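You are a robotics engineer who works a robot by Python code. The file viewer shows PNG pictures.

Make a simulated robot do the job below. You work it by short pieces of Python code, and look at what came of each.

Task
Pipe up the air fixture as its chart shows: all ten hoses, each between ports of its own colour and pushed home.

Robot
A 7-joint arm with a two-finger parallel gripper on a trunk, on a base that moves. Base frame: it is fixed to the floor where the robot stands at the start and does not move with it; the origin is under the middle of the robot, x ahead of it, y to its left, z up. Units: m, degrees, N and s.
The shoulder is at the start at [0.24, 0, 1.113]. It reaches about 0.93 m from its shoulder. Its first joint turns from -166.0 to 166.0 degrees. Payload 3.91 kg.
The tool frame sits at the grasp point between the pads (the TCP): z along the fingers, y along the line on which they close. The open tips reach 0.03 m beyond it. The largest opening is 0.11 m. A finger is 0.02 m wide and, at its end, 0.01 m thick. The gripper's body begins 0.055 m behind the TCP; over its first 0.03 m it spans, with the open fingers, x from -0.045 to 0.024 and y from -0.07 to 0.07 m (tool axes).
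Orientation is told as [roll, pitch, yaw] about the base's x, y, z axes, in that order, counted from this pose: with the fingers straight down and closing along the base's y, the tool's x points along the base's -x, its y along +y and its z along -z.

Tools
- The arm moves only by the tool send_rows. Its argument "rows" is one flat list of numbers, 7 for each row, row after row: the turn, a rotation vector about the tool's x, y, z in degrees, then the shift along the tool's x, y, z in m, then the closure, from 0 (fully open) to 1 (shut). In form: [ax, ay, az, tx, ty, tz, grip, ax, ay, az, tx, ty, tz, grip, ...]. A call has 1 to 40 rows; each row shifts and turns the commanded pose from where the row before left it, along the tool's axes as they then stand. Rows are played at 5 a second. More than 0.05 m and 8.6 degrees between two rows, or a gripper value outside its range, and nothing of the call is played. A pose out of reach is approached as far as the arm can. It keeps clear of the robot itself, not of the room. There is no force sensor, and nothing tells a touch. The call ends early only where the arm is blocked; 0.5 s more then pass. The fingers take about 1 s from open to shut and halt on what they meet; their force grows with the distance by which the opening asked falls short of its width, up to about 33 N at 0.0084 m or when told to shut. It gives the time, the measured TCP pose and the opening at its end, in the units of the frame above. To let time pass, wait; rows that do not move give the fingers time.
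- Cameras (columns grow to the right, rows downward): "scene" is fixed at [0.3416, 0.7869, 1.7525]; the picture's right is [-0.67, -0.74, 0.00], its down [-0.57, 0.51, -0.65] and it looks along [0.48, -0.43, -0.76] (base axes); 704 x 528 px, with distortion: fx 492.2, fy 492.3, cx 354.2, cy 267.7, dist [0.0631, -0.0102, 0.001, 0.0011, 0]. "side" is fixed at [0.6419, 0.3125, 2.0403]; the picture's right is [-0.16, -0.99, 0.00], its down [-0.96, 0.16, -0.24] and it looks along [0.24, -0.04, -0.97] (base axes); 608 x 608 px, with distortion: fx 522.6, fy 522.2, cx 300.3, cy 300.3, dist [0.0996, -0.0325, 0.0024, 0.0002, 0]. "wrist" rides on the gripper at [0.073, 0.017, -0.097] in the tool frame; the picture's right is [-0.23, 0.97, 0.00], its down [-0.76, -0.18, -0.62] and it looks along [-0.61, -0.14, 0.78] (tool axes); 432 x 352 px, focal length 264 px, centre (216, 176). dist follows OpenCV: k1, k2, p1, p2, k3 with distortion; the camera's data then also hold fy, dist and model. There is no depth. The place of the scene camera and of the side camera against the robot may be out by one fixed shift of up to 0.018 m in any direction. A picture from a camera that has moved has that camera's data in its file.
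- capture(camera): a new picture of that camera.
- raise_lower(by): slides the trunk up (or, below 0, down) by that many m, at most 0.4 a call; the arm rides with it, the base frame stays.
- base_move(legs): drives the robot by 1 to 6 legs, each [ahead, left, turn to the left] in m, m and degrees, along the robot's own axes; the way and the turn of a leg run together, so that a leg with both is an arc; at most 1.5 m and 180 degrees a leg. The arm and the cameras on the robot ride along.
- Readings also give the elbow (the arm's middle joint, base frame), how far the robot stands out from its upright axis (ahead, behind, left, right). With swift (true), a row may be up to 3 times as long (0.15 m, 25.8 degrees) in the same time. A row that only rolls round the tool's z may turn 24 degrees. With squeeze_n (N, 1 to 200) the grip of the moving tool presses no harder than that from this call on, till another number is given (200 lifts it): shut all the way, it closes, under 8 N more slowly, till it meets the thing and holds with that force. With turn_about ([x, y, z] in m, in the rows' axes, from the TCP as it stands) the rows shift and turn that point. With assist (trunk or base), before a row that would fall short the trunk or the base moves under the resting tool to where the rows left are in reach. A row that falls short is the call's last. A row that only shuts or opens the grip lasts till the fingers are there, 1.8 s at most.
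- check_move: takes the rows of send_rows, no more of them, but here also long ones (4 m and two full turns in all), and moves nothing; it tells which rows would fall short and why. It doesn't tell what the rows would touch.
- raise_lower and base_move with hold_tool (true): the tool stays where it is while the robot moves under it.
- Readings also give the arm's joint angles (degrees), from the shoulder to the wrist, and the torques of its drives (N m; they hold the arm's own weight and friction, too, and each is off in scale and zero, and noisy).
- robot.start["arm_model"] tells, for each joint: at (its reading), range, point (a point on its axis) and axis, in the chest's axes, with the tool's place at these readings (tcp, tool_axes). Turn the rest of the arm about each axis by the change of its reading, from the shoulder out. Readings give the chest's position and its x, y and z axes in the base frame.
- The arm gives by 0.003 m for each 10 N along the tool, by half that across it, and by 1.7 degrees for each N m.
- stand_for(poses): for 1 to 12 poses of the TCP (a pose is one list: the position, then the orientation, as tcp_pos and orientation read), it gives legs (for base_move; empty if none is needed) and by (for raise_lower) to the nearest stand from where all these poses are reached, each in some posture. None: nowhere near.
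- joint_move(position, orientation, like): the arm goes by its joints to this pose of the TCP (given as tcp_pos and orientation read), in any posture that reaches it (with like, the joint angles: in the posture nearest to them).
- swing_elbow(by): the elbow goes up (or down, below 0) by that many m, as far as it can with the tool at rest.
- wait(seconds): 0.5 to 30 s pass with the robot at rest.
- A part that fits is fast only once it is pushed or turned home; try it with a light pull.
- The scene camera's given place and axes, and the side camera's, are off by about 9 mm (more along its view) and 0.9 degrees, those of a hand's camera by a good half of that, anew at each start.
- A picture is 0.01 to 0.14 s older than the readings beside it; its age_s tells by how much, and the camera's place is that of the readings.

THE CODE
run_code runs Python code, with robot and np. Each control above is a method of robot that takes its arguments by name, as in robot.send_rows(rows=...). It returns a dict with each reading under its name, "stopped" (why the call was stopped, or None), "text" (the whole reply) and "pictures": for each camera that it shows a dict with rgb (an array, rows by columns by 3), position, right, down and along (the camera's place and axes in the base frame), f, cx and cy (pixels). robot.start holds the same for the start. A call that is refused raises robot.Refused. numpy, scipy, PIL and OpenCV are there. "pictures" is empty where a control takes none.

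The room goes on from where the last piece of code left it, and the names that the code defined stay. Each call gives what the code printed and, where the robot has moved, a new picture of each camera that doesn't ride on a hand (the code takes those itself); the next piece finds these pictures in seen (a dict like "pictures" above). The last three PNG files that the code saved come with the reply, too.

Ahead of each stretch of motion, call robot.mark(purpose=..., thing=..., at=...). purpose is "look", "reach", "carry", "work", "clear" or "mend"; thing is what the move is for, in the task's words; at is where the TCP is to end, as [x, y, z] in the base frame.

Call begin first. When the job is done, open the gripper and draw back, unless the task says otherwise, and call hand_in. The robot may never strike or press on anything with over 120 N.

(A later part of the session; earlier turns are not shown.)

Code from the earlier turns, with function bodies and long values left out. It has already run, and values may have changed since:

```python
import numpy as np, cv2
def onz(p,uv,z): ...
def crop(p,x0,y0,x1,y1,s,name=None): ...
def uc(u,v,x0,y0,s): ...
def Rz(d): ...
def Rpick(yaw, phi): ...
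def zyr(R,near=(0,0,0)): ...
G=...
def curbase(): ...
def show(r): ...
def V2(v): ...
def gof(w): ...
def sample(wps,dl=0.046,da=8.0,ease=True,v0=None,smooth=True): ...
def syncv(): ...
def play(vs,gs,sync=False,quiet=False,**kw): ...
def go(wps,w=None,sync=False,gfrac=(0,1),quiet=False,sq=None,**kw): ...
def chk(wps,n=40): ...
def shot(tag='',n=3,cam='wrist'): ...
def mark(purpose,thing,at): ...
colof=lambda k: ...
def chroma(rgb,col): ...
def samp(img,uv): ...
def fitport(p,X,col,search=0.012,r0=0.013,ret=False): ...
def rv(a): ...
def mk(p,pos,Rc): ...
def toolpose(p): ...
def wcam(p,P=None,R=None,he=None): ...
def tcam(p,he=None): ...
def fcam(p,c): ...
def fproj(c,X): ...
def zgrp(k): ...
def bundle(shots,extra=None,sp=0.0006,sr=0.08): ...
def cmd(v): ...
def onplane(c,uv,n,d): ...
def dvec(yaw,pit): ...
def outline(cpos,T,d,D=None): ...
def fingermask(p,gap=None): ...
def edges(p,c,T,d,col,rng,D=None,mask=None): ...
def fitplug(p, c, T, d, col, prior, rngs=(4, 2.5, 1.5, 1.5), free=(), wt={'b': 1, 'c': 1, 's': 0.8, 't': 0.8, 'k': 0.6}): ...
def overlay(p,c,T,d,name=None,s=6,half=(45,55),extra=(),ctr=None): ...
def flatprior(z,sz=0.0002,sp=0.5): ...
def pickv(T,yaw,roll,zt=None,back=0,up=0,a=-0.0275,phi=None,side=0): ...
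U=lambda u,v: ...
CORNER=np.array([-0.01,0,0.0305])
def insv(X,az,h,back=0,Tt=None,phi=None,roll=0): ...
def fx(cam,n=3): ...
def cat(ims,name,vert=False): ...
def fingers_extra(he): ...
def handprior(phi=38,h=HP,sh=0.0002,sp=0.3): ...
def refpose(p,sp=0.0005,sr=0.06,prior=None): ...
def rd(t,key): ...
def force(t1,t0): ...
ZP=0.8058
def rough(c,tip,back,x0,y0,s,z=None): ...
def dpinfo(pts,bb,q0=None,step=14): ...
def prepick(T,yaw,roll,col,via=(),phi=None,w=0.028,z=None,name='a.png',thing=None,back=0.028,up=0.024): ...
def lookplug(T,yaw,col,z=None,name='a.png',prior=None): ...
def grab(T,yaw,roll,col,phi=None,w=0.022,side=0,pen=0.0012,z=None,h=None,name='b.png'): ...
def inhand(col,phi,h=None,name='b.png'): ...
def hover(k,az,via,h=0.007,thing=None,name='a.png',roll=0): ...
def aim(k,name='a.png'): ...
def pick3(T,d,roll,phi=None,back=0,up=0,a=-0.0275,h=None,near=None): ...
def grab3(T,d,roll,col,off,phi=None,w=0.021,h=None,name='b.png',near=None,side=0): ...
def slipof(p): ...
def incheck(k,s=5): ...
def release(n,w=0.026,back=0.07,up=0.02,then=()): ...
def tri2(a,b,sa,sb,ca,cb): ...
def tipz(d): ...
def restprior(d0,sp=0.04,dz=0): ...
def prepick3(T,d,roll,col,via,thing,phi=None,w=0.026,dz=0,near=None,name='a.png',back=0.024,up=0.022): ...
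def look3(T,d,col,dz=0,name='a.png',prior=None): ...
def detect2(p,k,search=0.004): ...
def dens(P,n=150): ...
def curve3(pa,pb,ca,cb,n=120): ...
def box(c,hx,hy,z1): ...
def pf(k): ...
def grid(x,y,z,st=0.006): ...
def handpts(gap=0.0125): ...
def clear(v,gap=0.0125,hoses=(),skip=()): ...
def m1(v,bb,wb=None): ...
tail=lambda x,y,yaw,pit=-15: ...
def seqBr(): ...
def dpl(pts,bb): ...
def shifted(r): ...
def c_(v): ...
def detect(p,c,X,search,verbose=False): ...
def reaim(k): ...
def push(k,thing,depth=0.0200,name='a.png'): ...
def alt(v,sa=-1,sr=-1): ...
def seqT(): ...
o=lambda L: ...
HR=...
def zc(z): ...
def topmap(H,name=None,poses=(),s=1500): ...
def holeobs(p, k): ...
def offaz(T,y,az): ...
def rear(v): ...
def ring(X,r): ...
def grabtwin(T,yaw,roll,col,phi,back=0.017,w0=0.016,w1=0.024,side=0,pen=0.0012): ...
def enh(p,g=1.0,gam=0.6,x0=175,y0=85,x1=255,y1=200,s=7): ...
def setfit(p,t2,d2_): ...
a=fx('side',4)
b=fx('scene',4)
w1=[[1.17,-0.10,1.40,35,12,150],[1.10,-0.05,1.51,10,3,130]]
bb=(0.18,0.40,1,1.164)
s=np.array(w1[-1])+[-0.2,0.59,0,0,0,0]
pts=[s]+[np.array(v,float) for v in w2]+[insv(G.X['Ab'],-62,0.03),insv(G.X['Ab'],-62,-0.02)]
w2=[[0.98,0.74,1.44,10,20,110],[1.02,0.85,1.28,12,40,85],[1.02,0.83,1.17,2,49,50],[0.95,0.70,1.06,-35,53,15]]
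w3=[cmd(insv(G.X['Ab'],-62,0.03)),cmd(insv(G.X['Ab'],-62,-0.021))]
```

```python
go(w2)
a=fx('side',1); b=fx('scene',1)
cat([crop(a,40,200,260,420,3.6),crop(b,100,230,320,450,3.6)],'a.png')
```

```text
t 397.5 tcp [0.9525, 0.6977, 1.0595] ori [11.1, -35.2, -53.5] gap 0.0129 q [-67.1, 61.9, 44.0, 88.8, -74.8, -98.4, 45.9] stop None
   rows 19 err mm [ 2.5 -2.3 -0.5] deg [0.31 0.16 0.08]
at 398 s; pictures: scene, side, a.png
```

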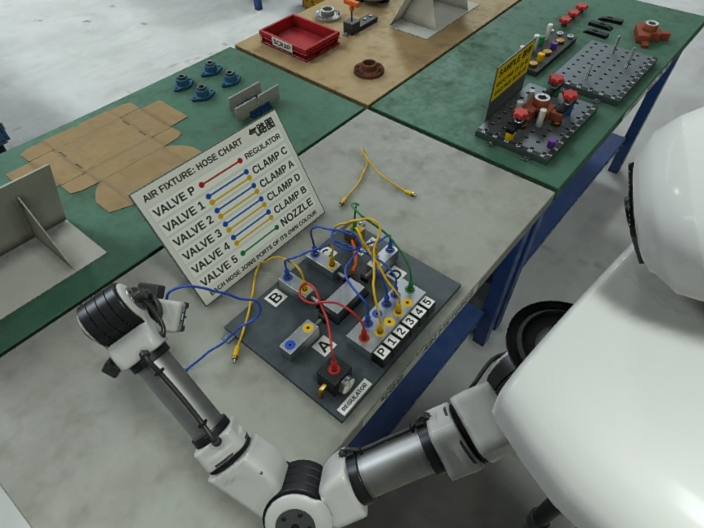

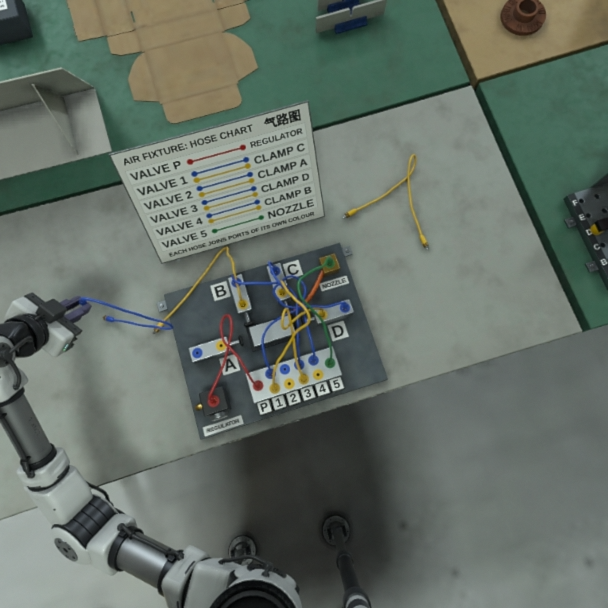

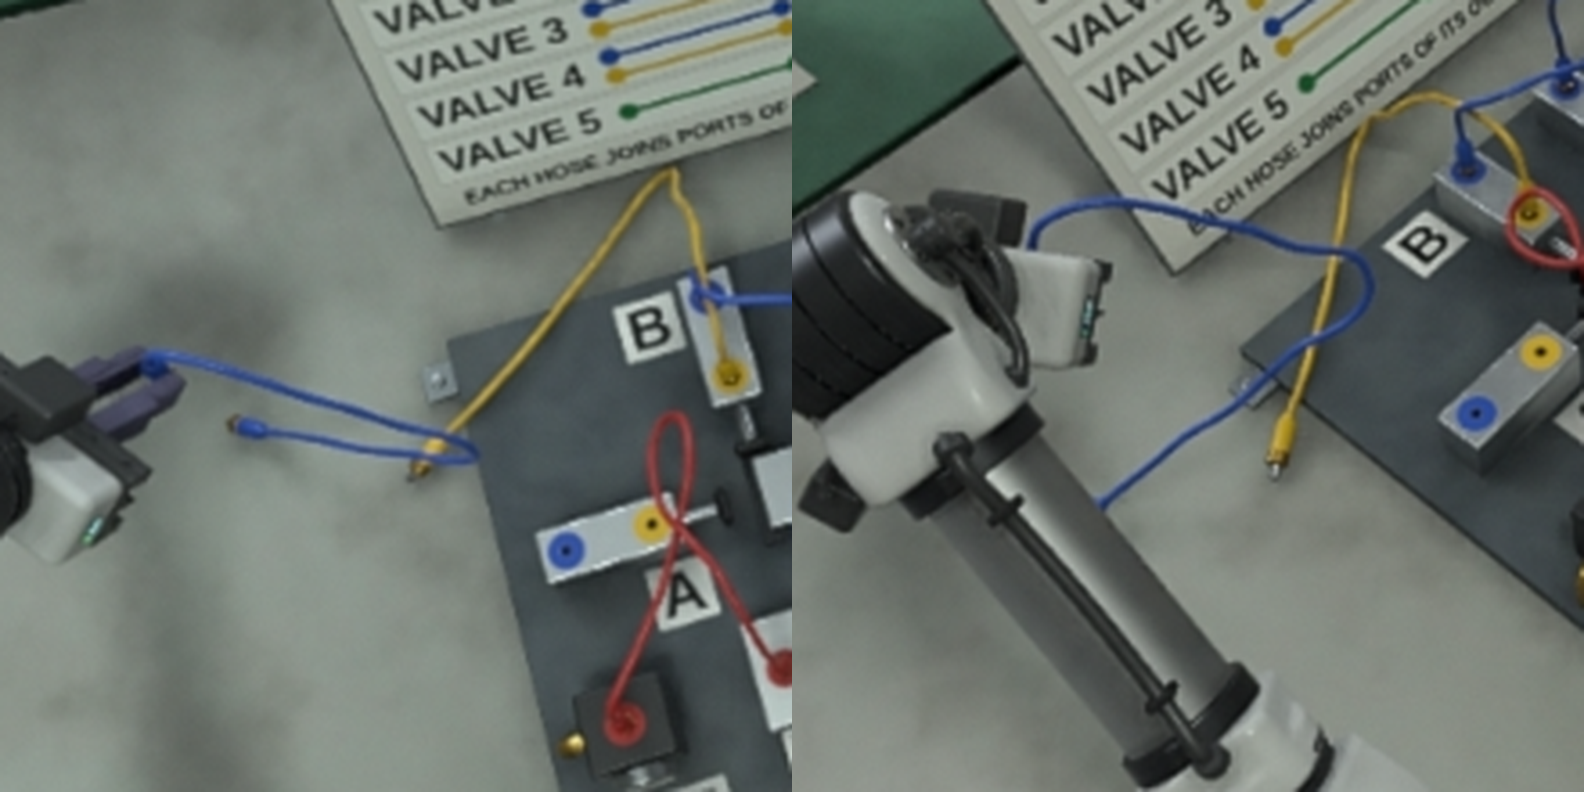

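```python
p=hover('Ab',-62,[[0.865,0.64,1.01,-52,52,5],[0.845,0.565,0.96,-60,51,0]],h=0.008)
a=fx('side',2); b=fx('scene',2)
cat([crop(a,80,220,280,420,4),crop(b,160,220,360,420,4)],'b.png')
```

```text
t 400.1 tcp [0.8566, 0.533, 0.9012] ori [-0.2, -39.0, -61.8] gap 0.0129 q [-82.3, 39.0, 67.3, 113.1, -75.6, -97.3, 46.2] stop None
   rows 8 err mm [ 1.  -1.2  2.2] deg [-0.07  0.14  0.07]
seen {'Ab': (72, np.float64(12.06))} pose corr [ 0.8  0.6 -0.5] pose-cmd [ 1.5 -1.   2.4]
tip-port mm [-0.61 -1.07  9.41] slip [-0.26 -0.02 -0.42] {'b': (0, None), 'c': (3, -0.18), 's': (9, 0.19), 't': (9, -0.03), 'k': (5, 0.36)}
at 400 s; pictures: scene, side, a.png, b.png
```

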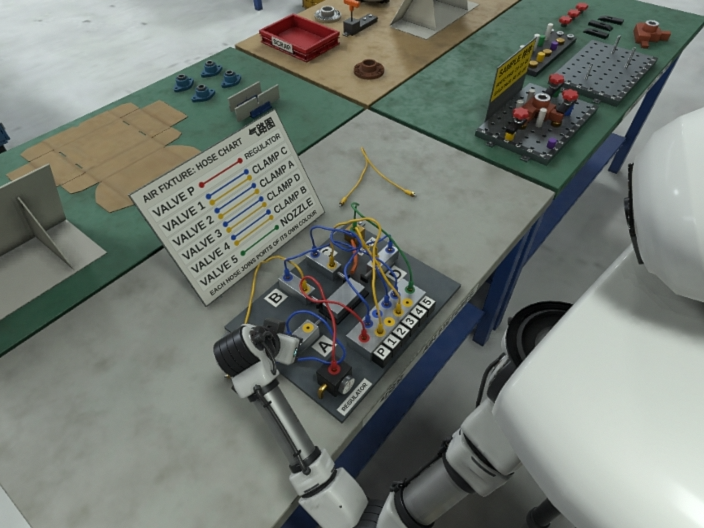

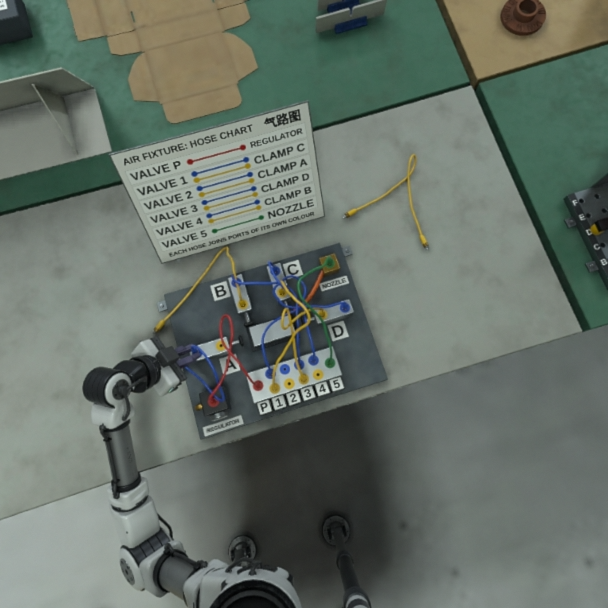

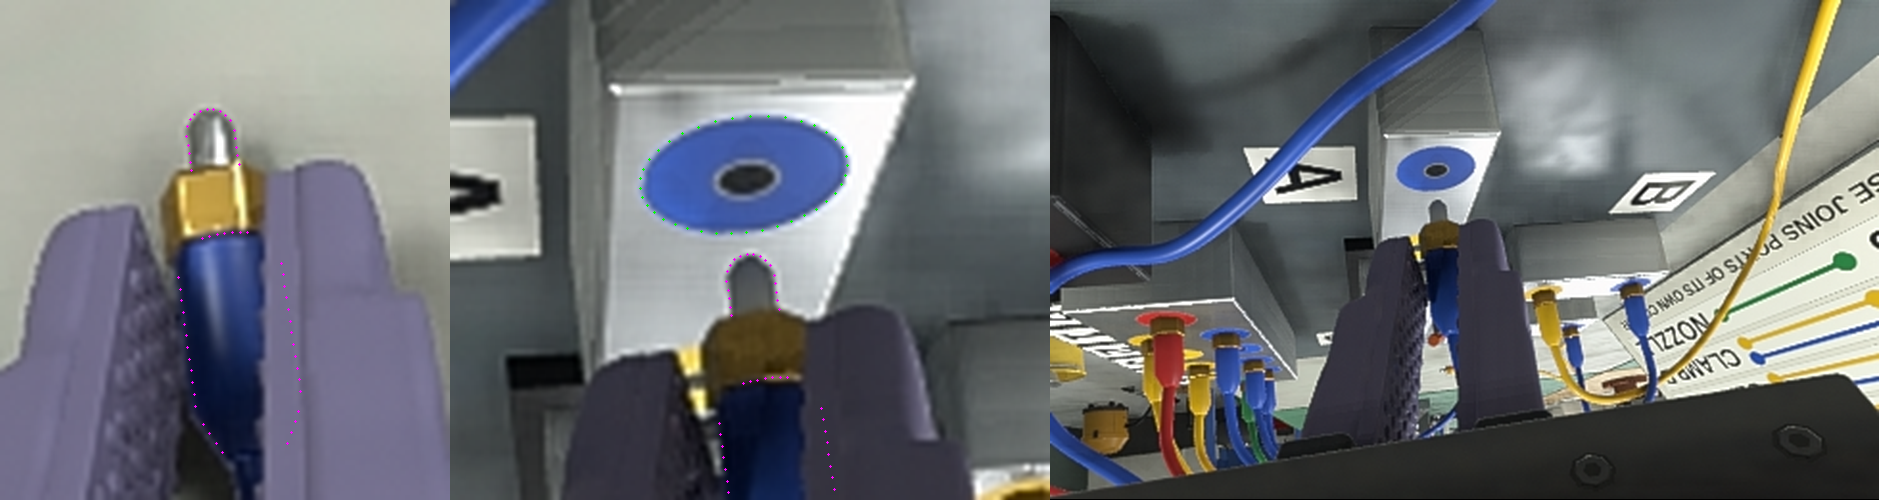

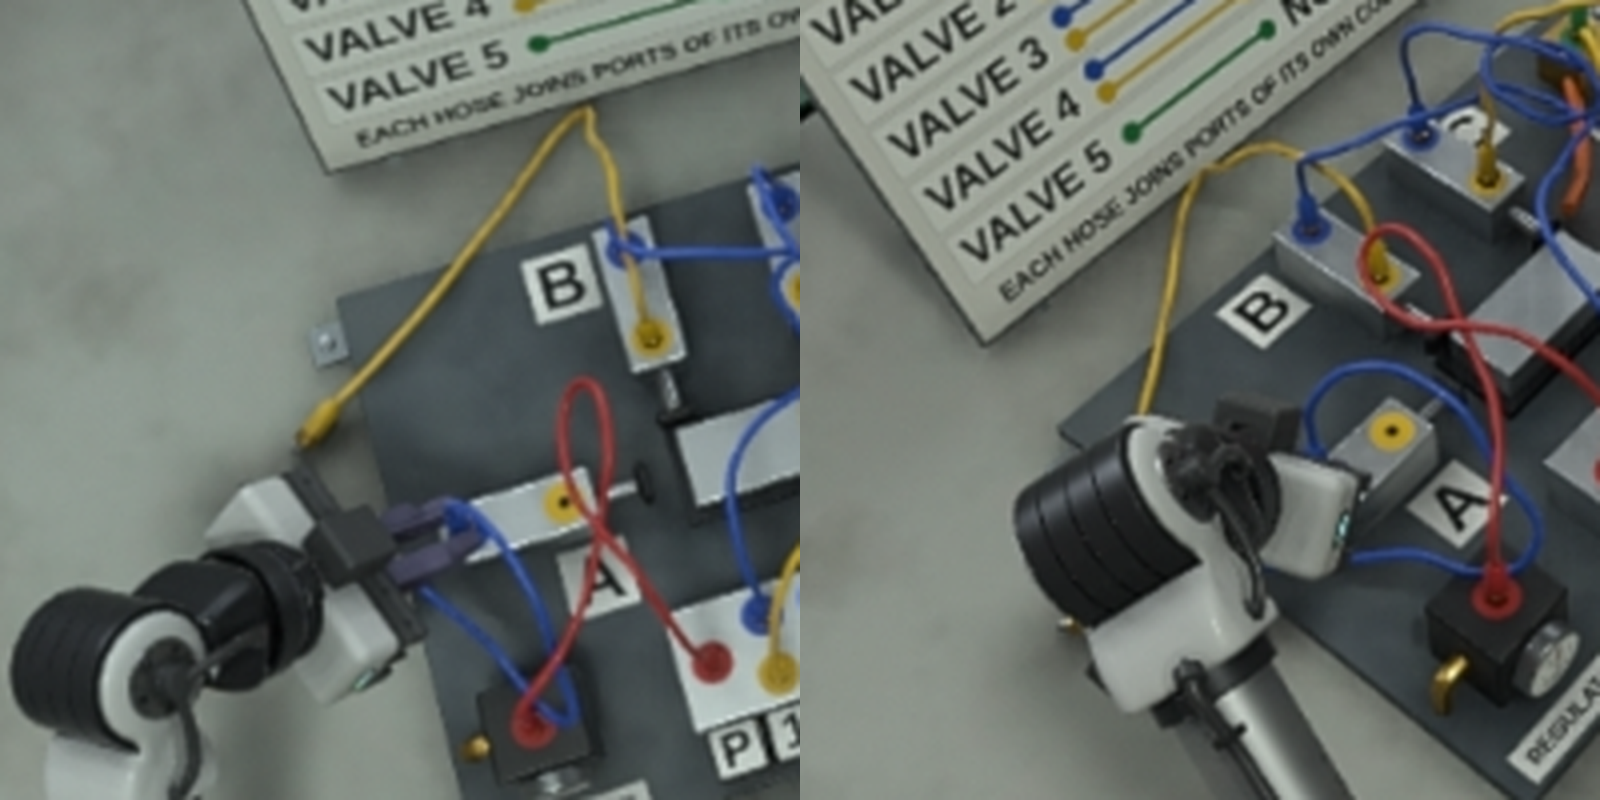

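```python
def near(k,h=0.003):
    v0=G.v.copy(); v0[:3]-=G.e
    play([v0+[0,0,0.0055,0,0,0],v0+[0,0,h,0,0,0]],[1,1],quiet=True)
    p=aim(k,'c.png'); return k in p['obs']
if near('Ab') and np.linalg.norm(G.e[:2])<0.0015:
    ok=push('Ab','blue plug into clamp A'); print(ok,G.done)
```

```text
seen {'Ab': (65, np.float64(12.06))} pose corr [ 1.2  0.3 -0. ] pose-cmd [ 1.7 -1.4  2.4]
tip-port mm [ 0.23 -0.36  2.96] slip [-0.27 -0.07 -0.41] {'b': (0, None), 'c': (2, -0.02), 's': (9, 0.23), 't': (8, -0.02), 'k': (5, 0.39)}
  slip reading before -0.8 bias 0.2
  seen 0 tip-port mm [-0.2   0.88 -9.19] slip mm -1.5 F [ 3.7 -0.7 26.1] gap 0.013
  hand at -10.69
  seen 0 tip-port mm [  0.03   0.27 -10.61] slip mm -1.4 F [ 1.1 -1.  -2.7] gap 0.0129
t 403.4 tcp [0.8584, 0.5344, 0.8798] ori [-0.2, -39.0, -61.9] gap 0.0129 q [-83.3, 37.0, 68.5, 111.8, -73.7, -96.8, 48.8] stop None
  hand at -12.01
True {'Bb', 'Cy', '1y', 'Db', '3b', 'Dy', '3y', '5', 'N', 'P', 'By', '1b', '4b', 'R', 'Ab', 'Cb'}
at 403 s; pictures: scene, side, c.png, a.png
```

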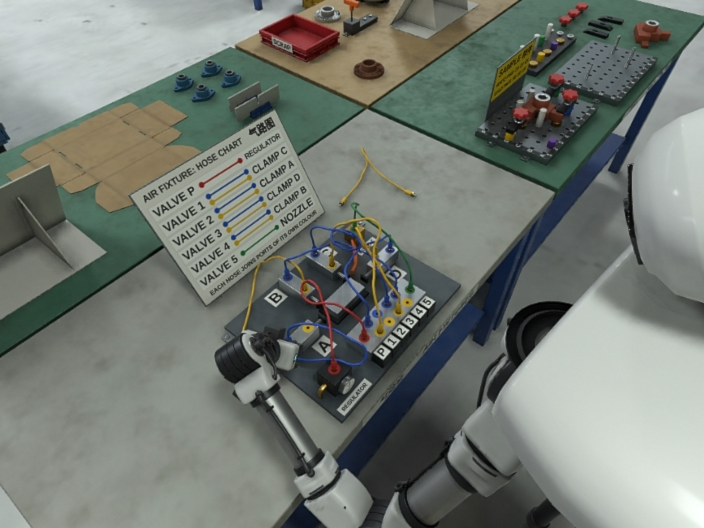

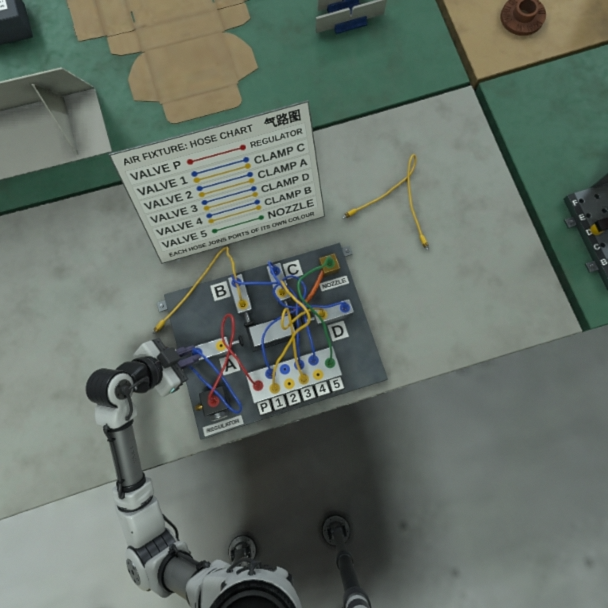

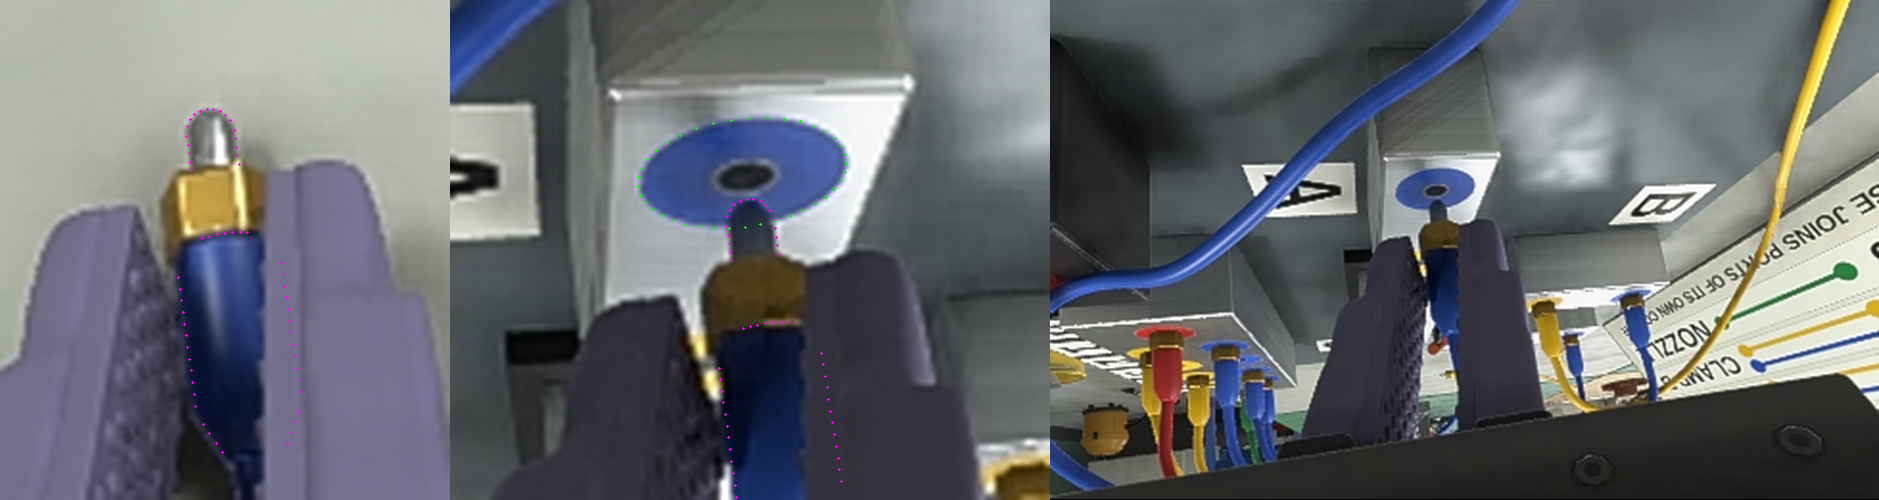

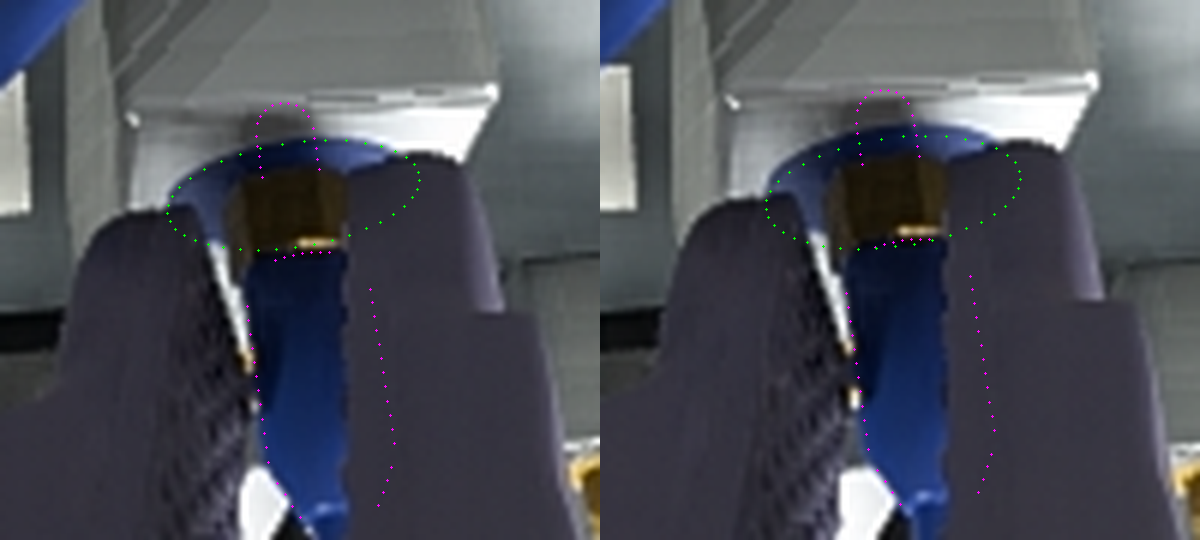

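```python
vn=G.v0+[0,0,G.n,0,0,0]; z_=V2(vn)[1][:,2]
mark('clear','blue plug in clamp A',vn[:3]-0.08*z_+[0,0,0.05])
release(G.n,w=0.026,back=0.08,up=0.05)
a=fx('side',3); b=fx('scene',3)
cat([crop(a,110,280,270,440,5),crop(b,200,270,370,430,5)],'b.png'); p=shot('c'); crop(p,0,0,432,352,2.5,'a.png')
```

```text
t 405.6 tcp [0.8329, 0.5798, 0.9933] ori [-0.2, -38.7, -61.9] gap 0.0255 q [-83.6, 51.1, 60.5, 114.0, -89.7, -100.6, 41.1] stop None
   rows 7 err mm [ 0.5 -0.3  1.9] deg [ 0.19  0.28 -0.03]
at 406 s; pictures: scene, side, b.png, a.png
```

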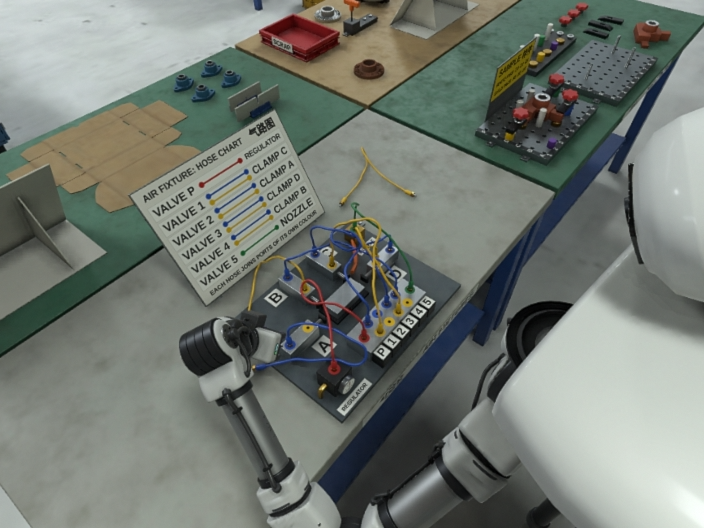

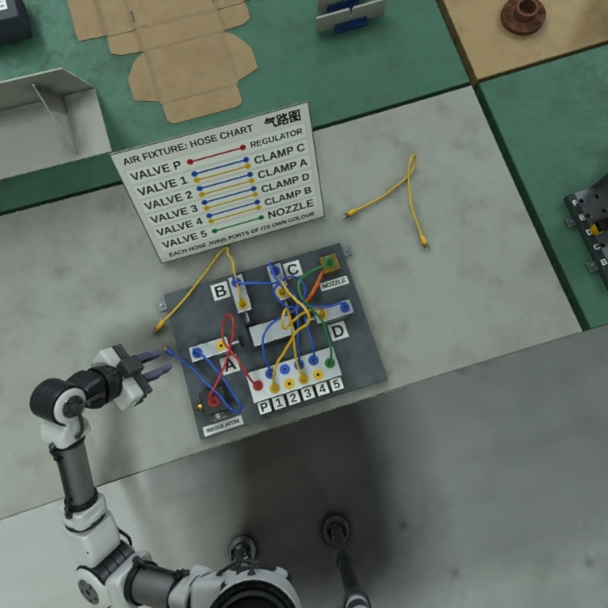

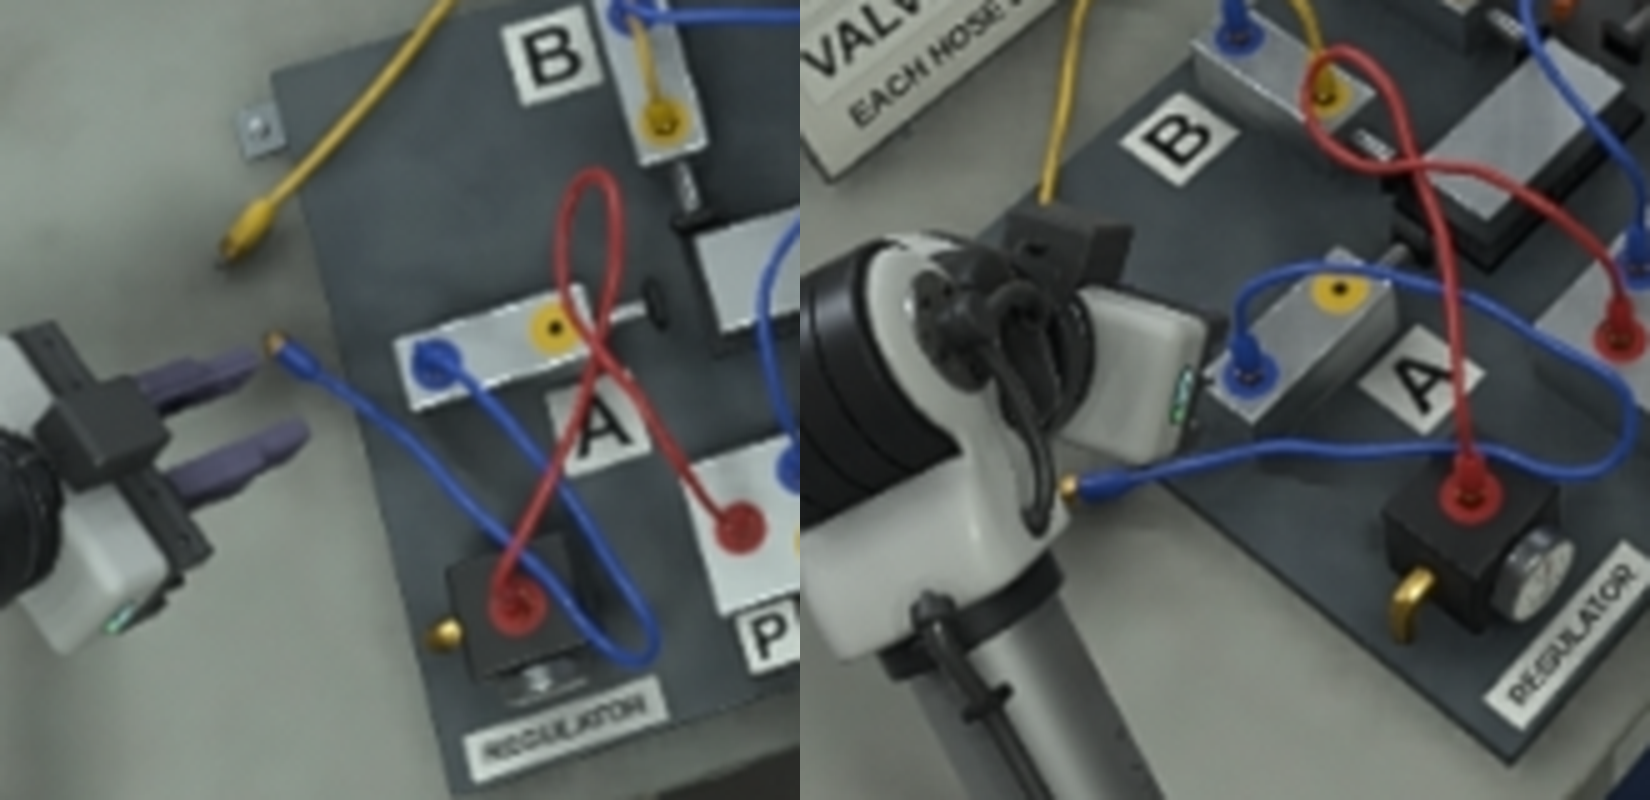

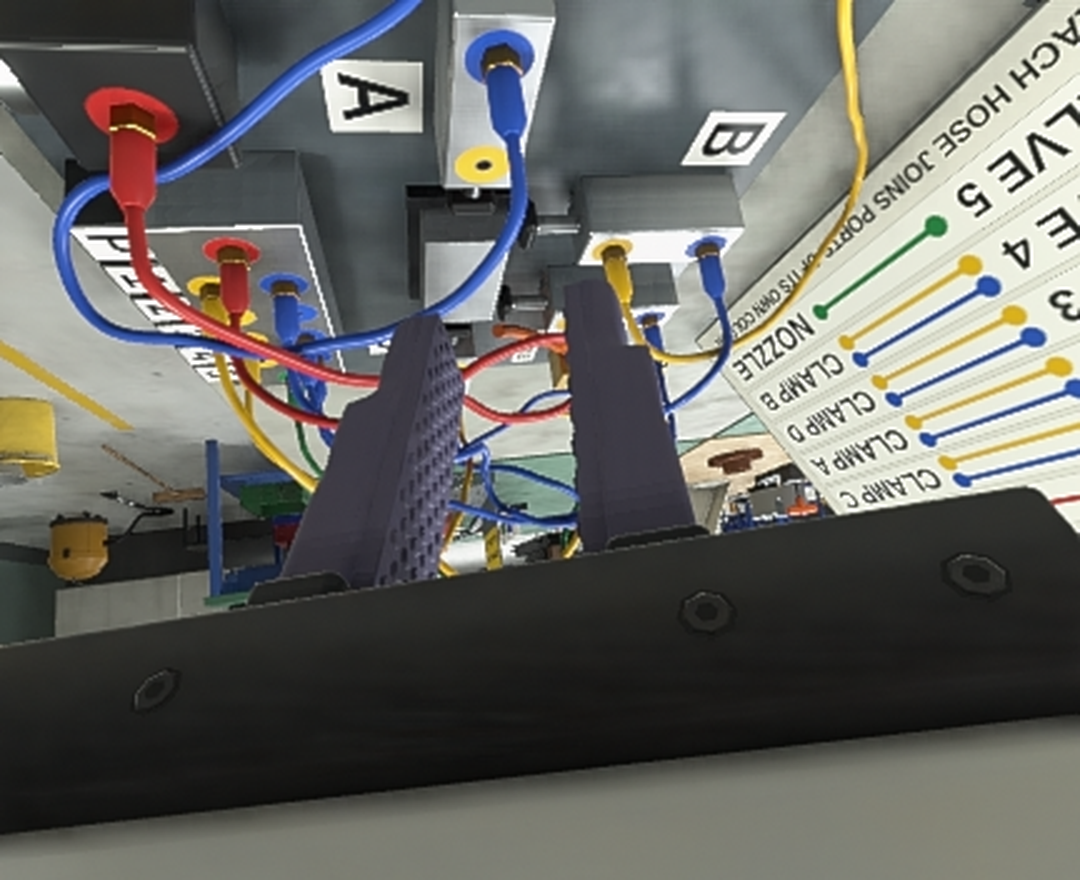

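```python
a=fx('side',6); b=fx('scene',6)
cat([crop(a,150,330,210,390,12),crop(b,240,325,300,385,12)],'a.png')
```

```text
at 406 s; pictures: a.png
```

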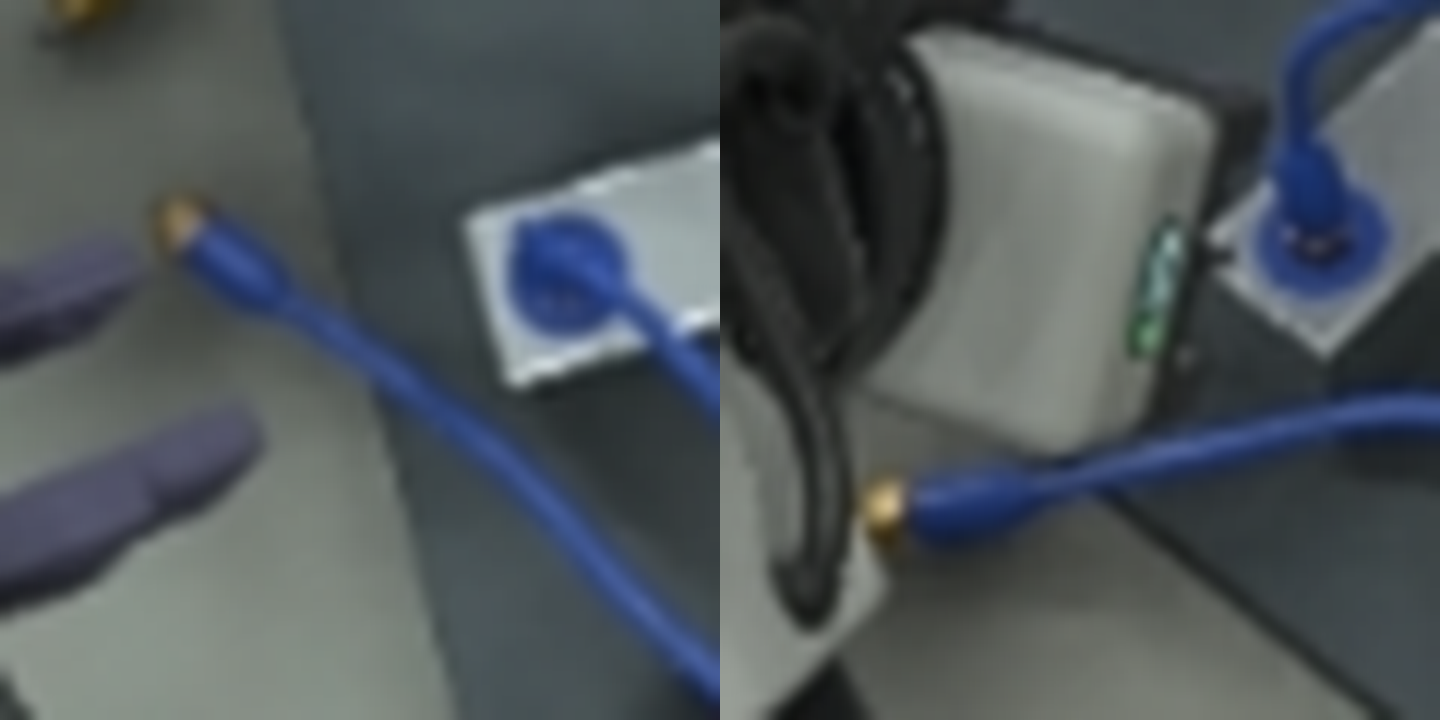

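```python
Cc,d=tri2(a,b,[(182,224),(288,302)],[(168,513),(325,488)],(150,330,12),(240,325,12))
Tn=Cc+0.0135*d; print(Tn,tipz(d))
for pit in (-20,-25,-30,-35):
    dd=dvec(np.radians(42),np.radians(pit)); cz=tipz(dd)-0.0135*dd[2]
    c1=onz(a,uc(182,224,150,330,12),cz); c2=onz(b,uc(168,513,240,325,12),cz); bz=tipz(dd)-0.043*dd[2]
    k1=onz(a,uc(288,302,150,330,12),bz); k2=onz(b,uc(325,488,240,325,12),bz)
    print(pit,c1,c2,np.linalg.norm(c1-k1),np.linalg.norm(c2-k2),np.degrees(np.arctan2(*(c1-k1)[1::-1])),np.degrees(np.arctan2(*(c2-k2)[1::-1])))
HA=np.array([G.X['Ab']+[0,0,0.033],G.X['Ab']+[-0.002,0,0.045],G.X['Ab']+[-0.01,-0.005,0.06],G.X['Ab']+[-0.03,-0.017,0.072],G.X['Ab']+[-0.06,-0.033,0.075]]); HA=np.vstack([np.linspace(HA[i],HA[i+1],8) for i in range(4)])
for ph in (38,43,47,51):
    s_,c__=np.sin(np.radians(ph)),np.cos(np.radians(ph)); Tt=CORNER+np.array([c__,0,-s_])*0.007+np.array([s_,0,c__])*0.029
    print(ph,clear(pick3(Tn,d,180,ph,h=0.007,a=-0.029),0.022,hoses=[HA]),'\n    2b',clear(insv(G.X['2b'],8,-0.011,Tt=Tt,phi=ph)))
```

```text
tip [0.8985 0.5951 0.8082] len 31.5 yaw 45.1 pitch -19.7 [ 0.   0.  -0.1 -0.   0.1  0.  -0.1 -0. ]
[0.9074 0.6041 0.8036] 0.8025683656291082
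-20 [0.8988 0.5954 0.8071] [0.899  0.5948 0.8071] 0.03113777380766949 0.03129528017628814 45.062837914975496 45.605460515927604
-25 [0.8987 0.5953 0.8074] [0.8988 0.5948 0.8074] 0.032596775653138586 0.032639419720818054 45.149233061018386 43.09523058527123
-30 [0.8985 0.5951 0.8082] [0.8983 0.595  0.8082] 0.03409530957680891 0.03407647658193748 45.228933683780006 40.763095280121206
-35 [0.8984 0.5949 0.809 ] [0.8979 0.5952 0.809 ] 0.03560759715756342 0.03557314922468047 45.301783266852915 38.6255861558664
38 {'fing': '7 bench h0:29', 'body': '-5 Ab h0:4', 'cam': '75 Ab h0:71', 'wrist': '45 R h0:6'} 
    2b {'fing': '5 3y', 'body': '29 3y', 'cam': '74 box1', 'wrist': '105 3y'}
43 {'fing': '7 bench h0:32', 'body': '-3 Ab h0:1', 'cam': '83 Ab h0:82', 'wrist': '48 Ab h0:16'} 
    2b {'fing': '4 box0', 'body': '27 3y', 'cam': '66 box1', 'wrist': '99 box1'}
47 {'fing': '7 bench h0:35', 'body': '2 Ab h0:4', 'cam': '89 Ab h0:91', 'wrist': '50 Ab h0:24'} 
    2b {'fing': '3 box0', 'body': '25 3y', 'cam': '61 box1', 'wrist': '92 box1'}
51 {'fing': '7 bench h0:39', 'body': '4 Ab h0:6', 'cam': '95 Ab h0:99', 'wrist': '54 Ab h0:32'} 
    2b {'fing': '2 box0', 'body': '24 3y', 'cam': '56 box1', 'wrist': '87 box1'}
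at 406 s; pictures: none, as the robot has not moved
```

```python
def pick4(T,d,tau,phi,back=0,up=0,a=-0.0285,h=0.007,near=(45,60,180)):
    yaw=np.degrees(np.arctan2(d[1],d[0])); pit=np.degrees(np.arcsin(d[2])); Q=rv(d*np.radians(tau))
    R=Q@Rpick(yaw,phi-pit); u=Q@Rz(yaw)@np.array([-np.sin(np.radians(pit)),0,np.cos(np.radians(pit))])
    return np.r_[T+d*(a-back)+u*(up-h)-R@CORNER,zyr(R,near)]
d=dvec(np.radians(45),np.radians(-20)); Tn=np.array([0.9078,0.6042,tipz(d)])
for tau in (0,-12,-18,-24):
  for ph in (40,44):
    vv=pick4(Tn,d,tau,ph); print(tau,ph,vv.round(3),clear(vv,0.021,hoses=[HA]))
print(clear(pick4(Tn,d,-18,42,back=0.012,up=0.026),0.026,hoses=[HA]))
print(G.v)
```

```text
0 40 [  0.883   0.579   0.837  45.     60.    180.   ] {'fing': '6 bench h0:32', 'body': '-5 Ab h0:2', 'cam': '78 Ab h0:76', 'wrist': '46 Ab h0:9'}
0 44 [  0.884   0.58    0.837  45.     64.    180.   ] {'fing': '6 bench h0:35', 'body': '-2 Ab h0:2', 'cam': '84 Ab h0:85', 'wrist': '47 Ab h0:18'}
-12 40 [  0.879   0.582   0.837  30.172  58.52  158.029] {'fing': '2 bench h0:34', 'body': '-2 Ab h0:3', 'cam': '85 Ab h0:83', 'wrist': '46 R h0:18'}
-12 44 [  0.881   0.584   0.837  26.964  62.194 155.24 ] {'fing': '2 bench h0:37', 'body': '3 Ab h0:5', 'cam': '92 Ab h0:91', 'wrist': '53 Ab h0:27'}
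-18 40 [  0.878   0.583   0.836  23.749  56.768 148.003] {'fing': '-0 bench h0:37', 'body': '0 Ab h0:3', 'cam': '90 Ab h0:87', 'wrist': '43 box2 h0:23'}
-18 44 [  0.879   0.585   0.836  19.498  60.094 144.379] {'fing': '-0 bench h0:40', 'body': '6 Ab h0:8', 'cam': '96 Ab h0:96', 'wrist': '53 box2 h0:33'}
-24 40 [  0.876   0.584   0.835  18.264  54.469 138.876] {'fing': '-2 bench h0:39', 'body': '4 Ab h0:5', 'cam': '94 Ab h0:93', 'wrist': '40 box2 h0:30'}
-24 44 [  0.877   0.586   0.836  13.38   57.39  134.829] {'fing': '-2 bench h0:43', 'body': '10 Ab h0:12', 'cam': '100 Ab h0:101', 'wrist': '49 box2 h0:39'}
{'fing': '27 bench h0:39', 'body': '29 Ab h0:17', 'cam': '114 Ab h0:109', 'wrist': '62 R h0:52'}
[  0.8324   0.5801   0.9914 -62.      51.       0.    ]
at 406 s; pictures: none, as the robot has not moved
```

```python
TAU,PH=-15,46
vf=pick4(Tn,d,TAU,PH,a=-0.029,h=0.0065); print(vf,clear(vf,0.02,hoses=[HA]))
w1=[[0.855,0.59,0.98,-20,60,75],cmd(pick4(Tn,d,TAU,PH,back=0.015,up=0.065)),cmd(pick4(Tn,d,TAU,PH,back=0.012,up=0.024))]
t=chk(w1+[cmd(vf)])[0]; print(t)
mark('reach','blue hose from clamp A, free end',vf)
if t.startswith('every') and go(w1,w=0.027):
    res=look3(Tn,d,'b'); print(G.r['elbow'])
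a=fx('side',2); b=fx('scene',2)
cat([crop(a,110,290,270,450,5),crop(b,200,280,370,440,5)],'b.png')
```

```text
[  0.8804   0.585    0.8375  20.844   62.9377 147.6848] {'fing': '2 bench h0:40', 'body': '7 Ab h0:10', 'cam': '97 Ab h0:98', 'wrist': '57 Ab h0:35'}
every row is in reach
t 408.7 tcp [0.8705, 0.587, 0.8601] ori [15.2, 22.4, -123.9] gap 0.0262 q [-85.3, 60.1, 93.6, 122.2, -40.9, -86.4, 95.2] stop None
   rows 14 err mm [-1.4 -0.1 -1.7] deg [-0.14  0.18 -0.1 ]
plug [0.9041 0.6027 0.8013] yaw 44.2 pitch -23.3 {'b': (22, 0.07), 'c': (4, 0.35), 's': (6, -0.21), 't': (9, 0.04), 'k': (7, 0.12)} | free z 0.7986 pitch -22.5 | pose-cmd [-1.1  0.2 -1.2]
[0.4726, 0.724, 0.981]
at 409 s; pictures: scene, side, a.png, b.png
```

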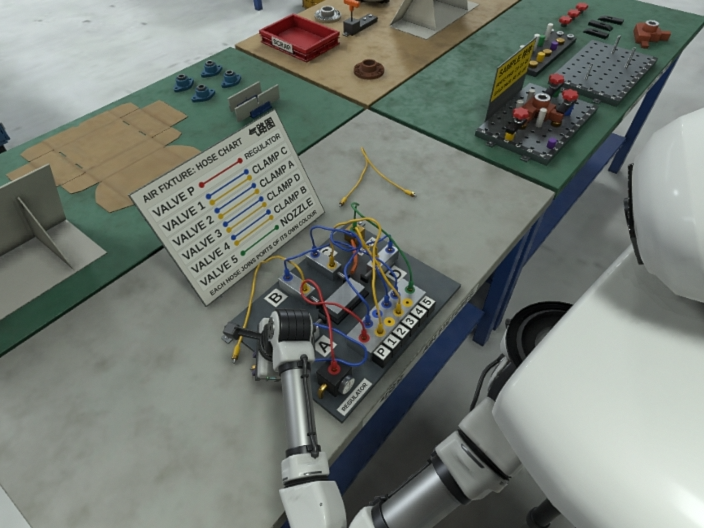

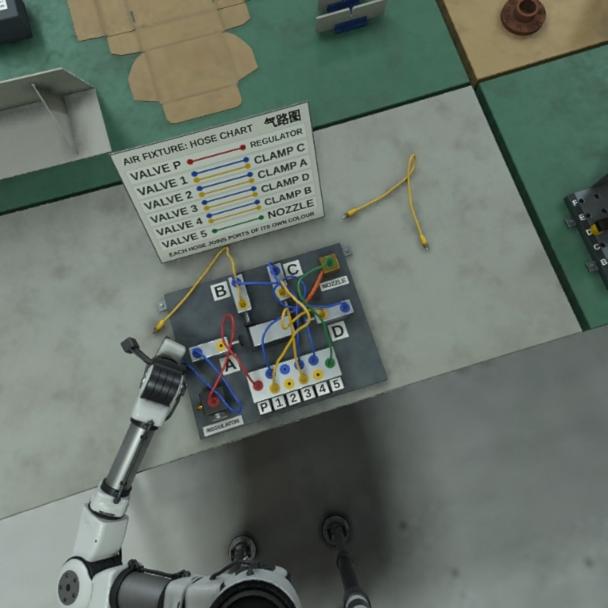

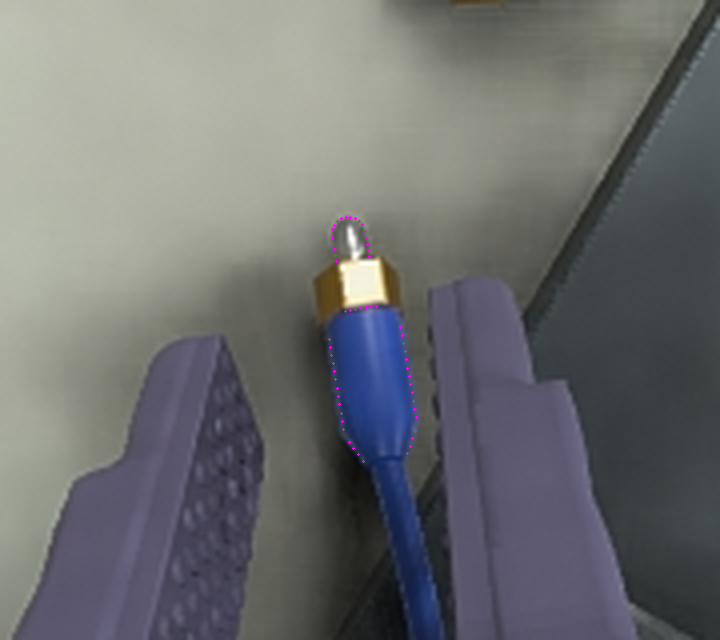

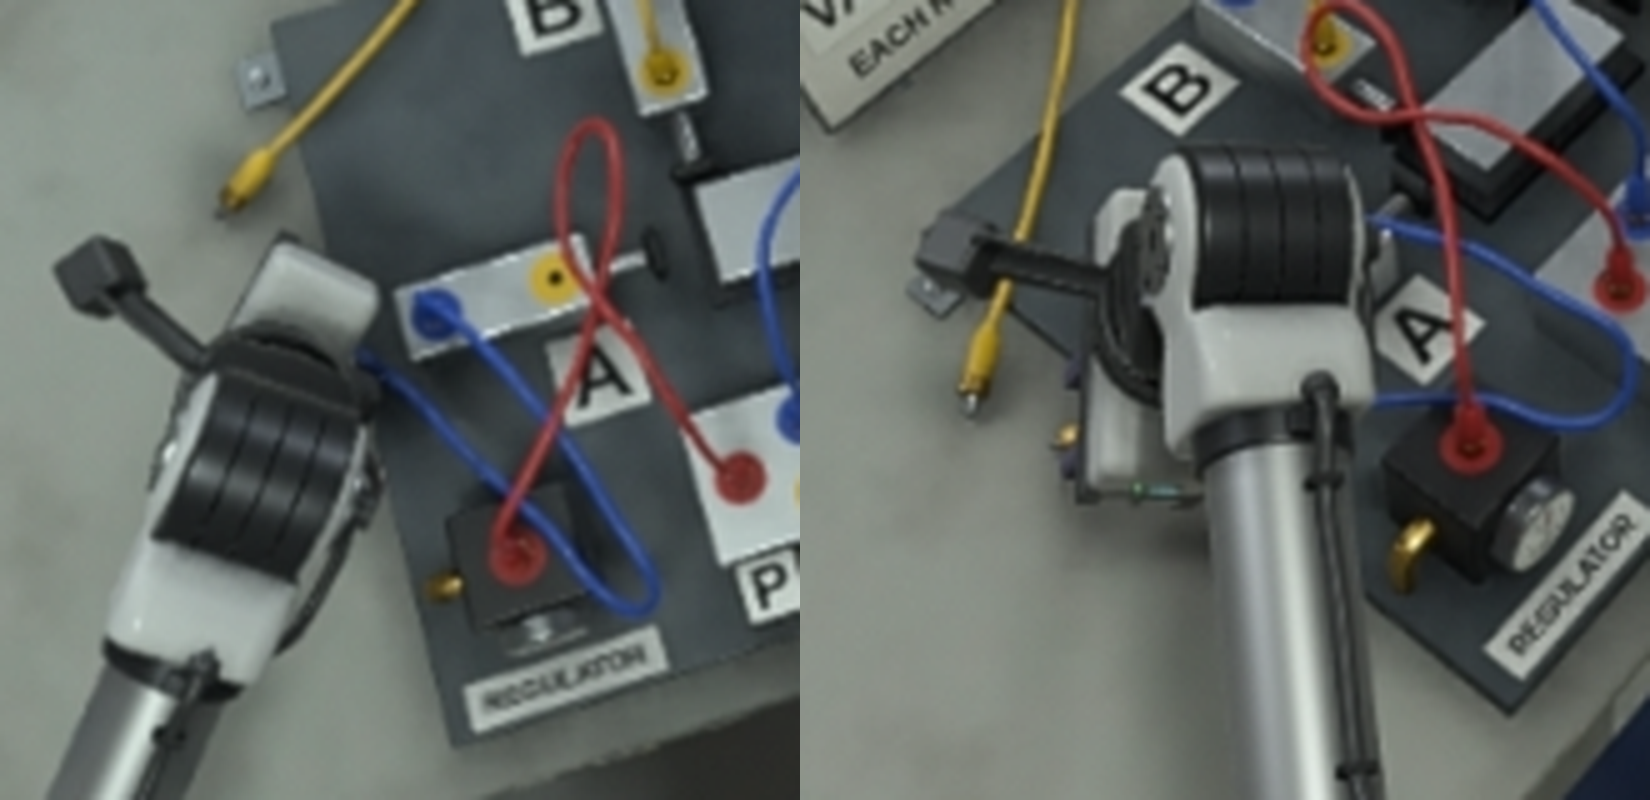

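```python
Tn,d=res; PH=44; off_=0.8*G.preoff+0.2*G.off
def f4(**k): v=pick4(Tn,d,TAU,PH,a=-0.029,h=0.007,**k); v[:3]-=off_; return v
print(clear(pick4(Tn,d,TAU,PH,a=-0.029,h=0.007),0.021,hoses=[HA]))
vs=sample([f4(back=0.004,up=0.008),f4()],dl=0.013); g=gof(0.021)
play(list(vs)+[f4(),f4()],[g]*len(vs)+[g,1.0])
p=shot('grip'); P_,R_=toolpose(p); up_=np.array([np.cos(np.radians(PH)),0,-np.sin(np.radians(PH))])
hh=(R_.T@(Tn-0.028*d-P_)-CORNER)@up_; print('h by pose %.2f'%(hh*1000))
ok=inhand('b',PH,hh); p=G.grip
t2,d2_,_,info=fitplug(p,tcam(p),G.Tt,G.dt,'b',handprior(PH,hh,0.004,4)); print(ok,'free h %.2f phi %.1f'%((t2-0.028*d2_-CORNER)@up_*1000,np.degrees(np.arctan2(d2_[0],d2_[2]))),info)
```

```text
{'fing': '2 bench h0:39', 'body': '7 Ab h0:10', 'cam': '97 Ab h0:98', 'wrist': '60 Ab h0:37'}
t 410.4 tcp [0.8778, 0.5831, 0.8398] ori [15.0, 21.2, -124.0] gap 0.0109 q [-84.5, 58.8, 95.2, 119.6, -40.0, -84.6, 95.4] stop None
   rows 5 err mm [ 0.2 -0.9  1.3] deg [-0.18 -0.13  0.18]
h by pose 5.09
in hand [15.8686 -0.2305 49.8454] a 31.9 dy 0.005 {'b': (0, None), 'c': (1, -0.07), 's': (10, -0.13), 't': (9, -0.02), 'k': (7, 0.02)} gap 0.0109 pose-cmd [-0.2 -0.5  1.7] corner z 0.8091
False free h 7.19 phi 43.4 {'b': (0, None), 'c': (1, -0.01), 's': (10, -0.05), 't': (9, 0.03), 'k': (7, -0.01)}
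at 411 s; pictures: scene, side, b.png
```

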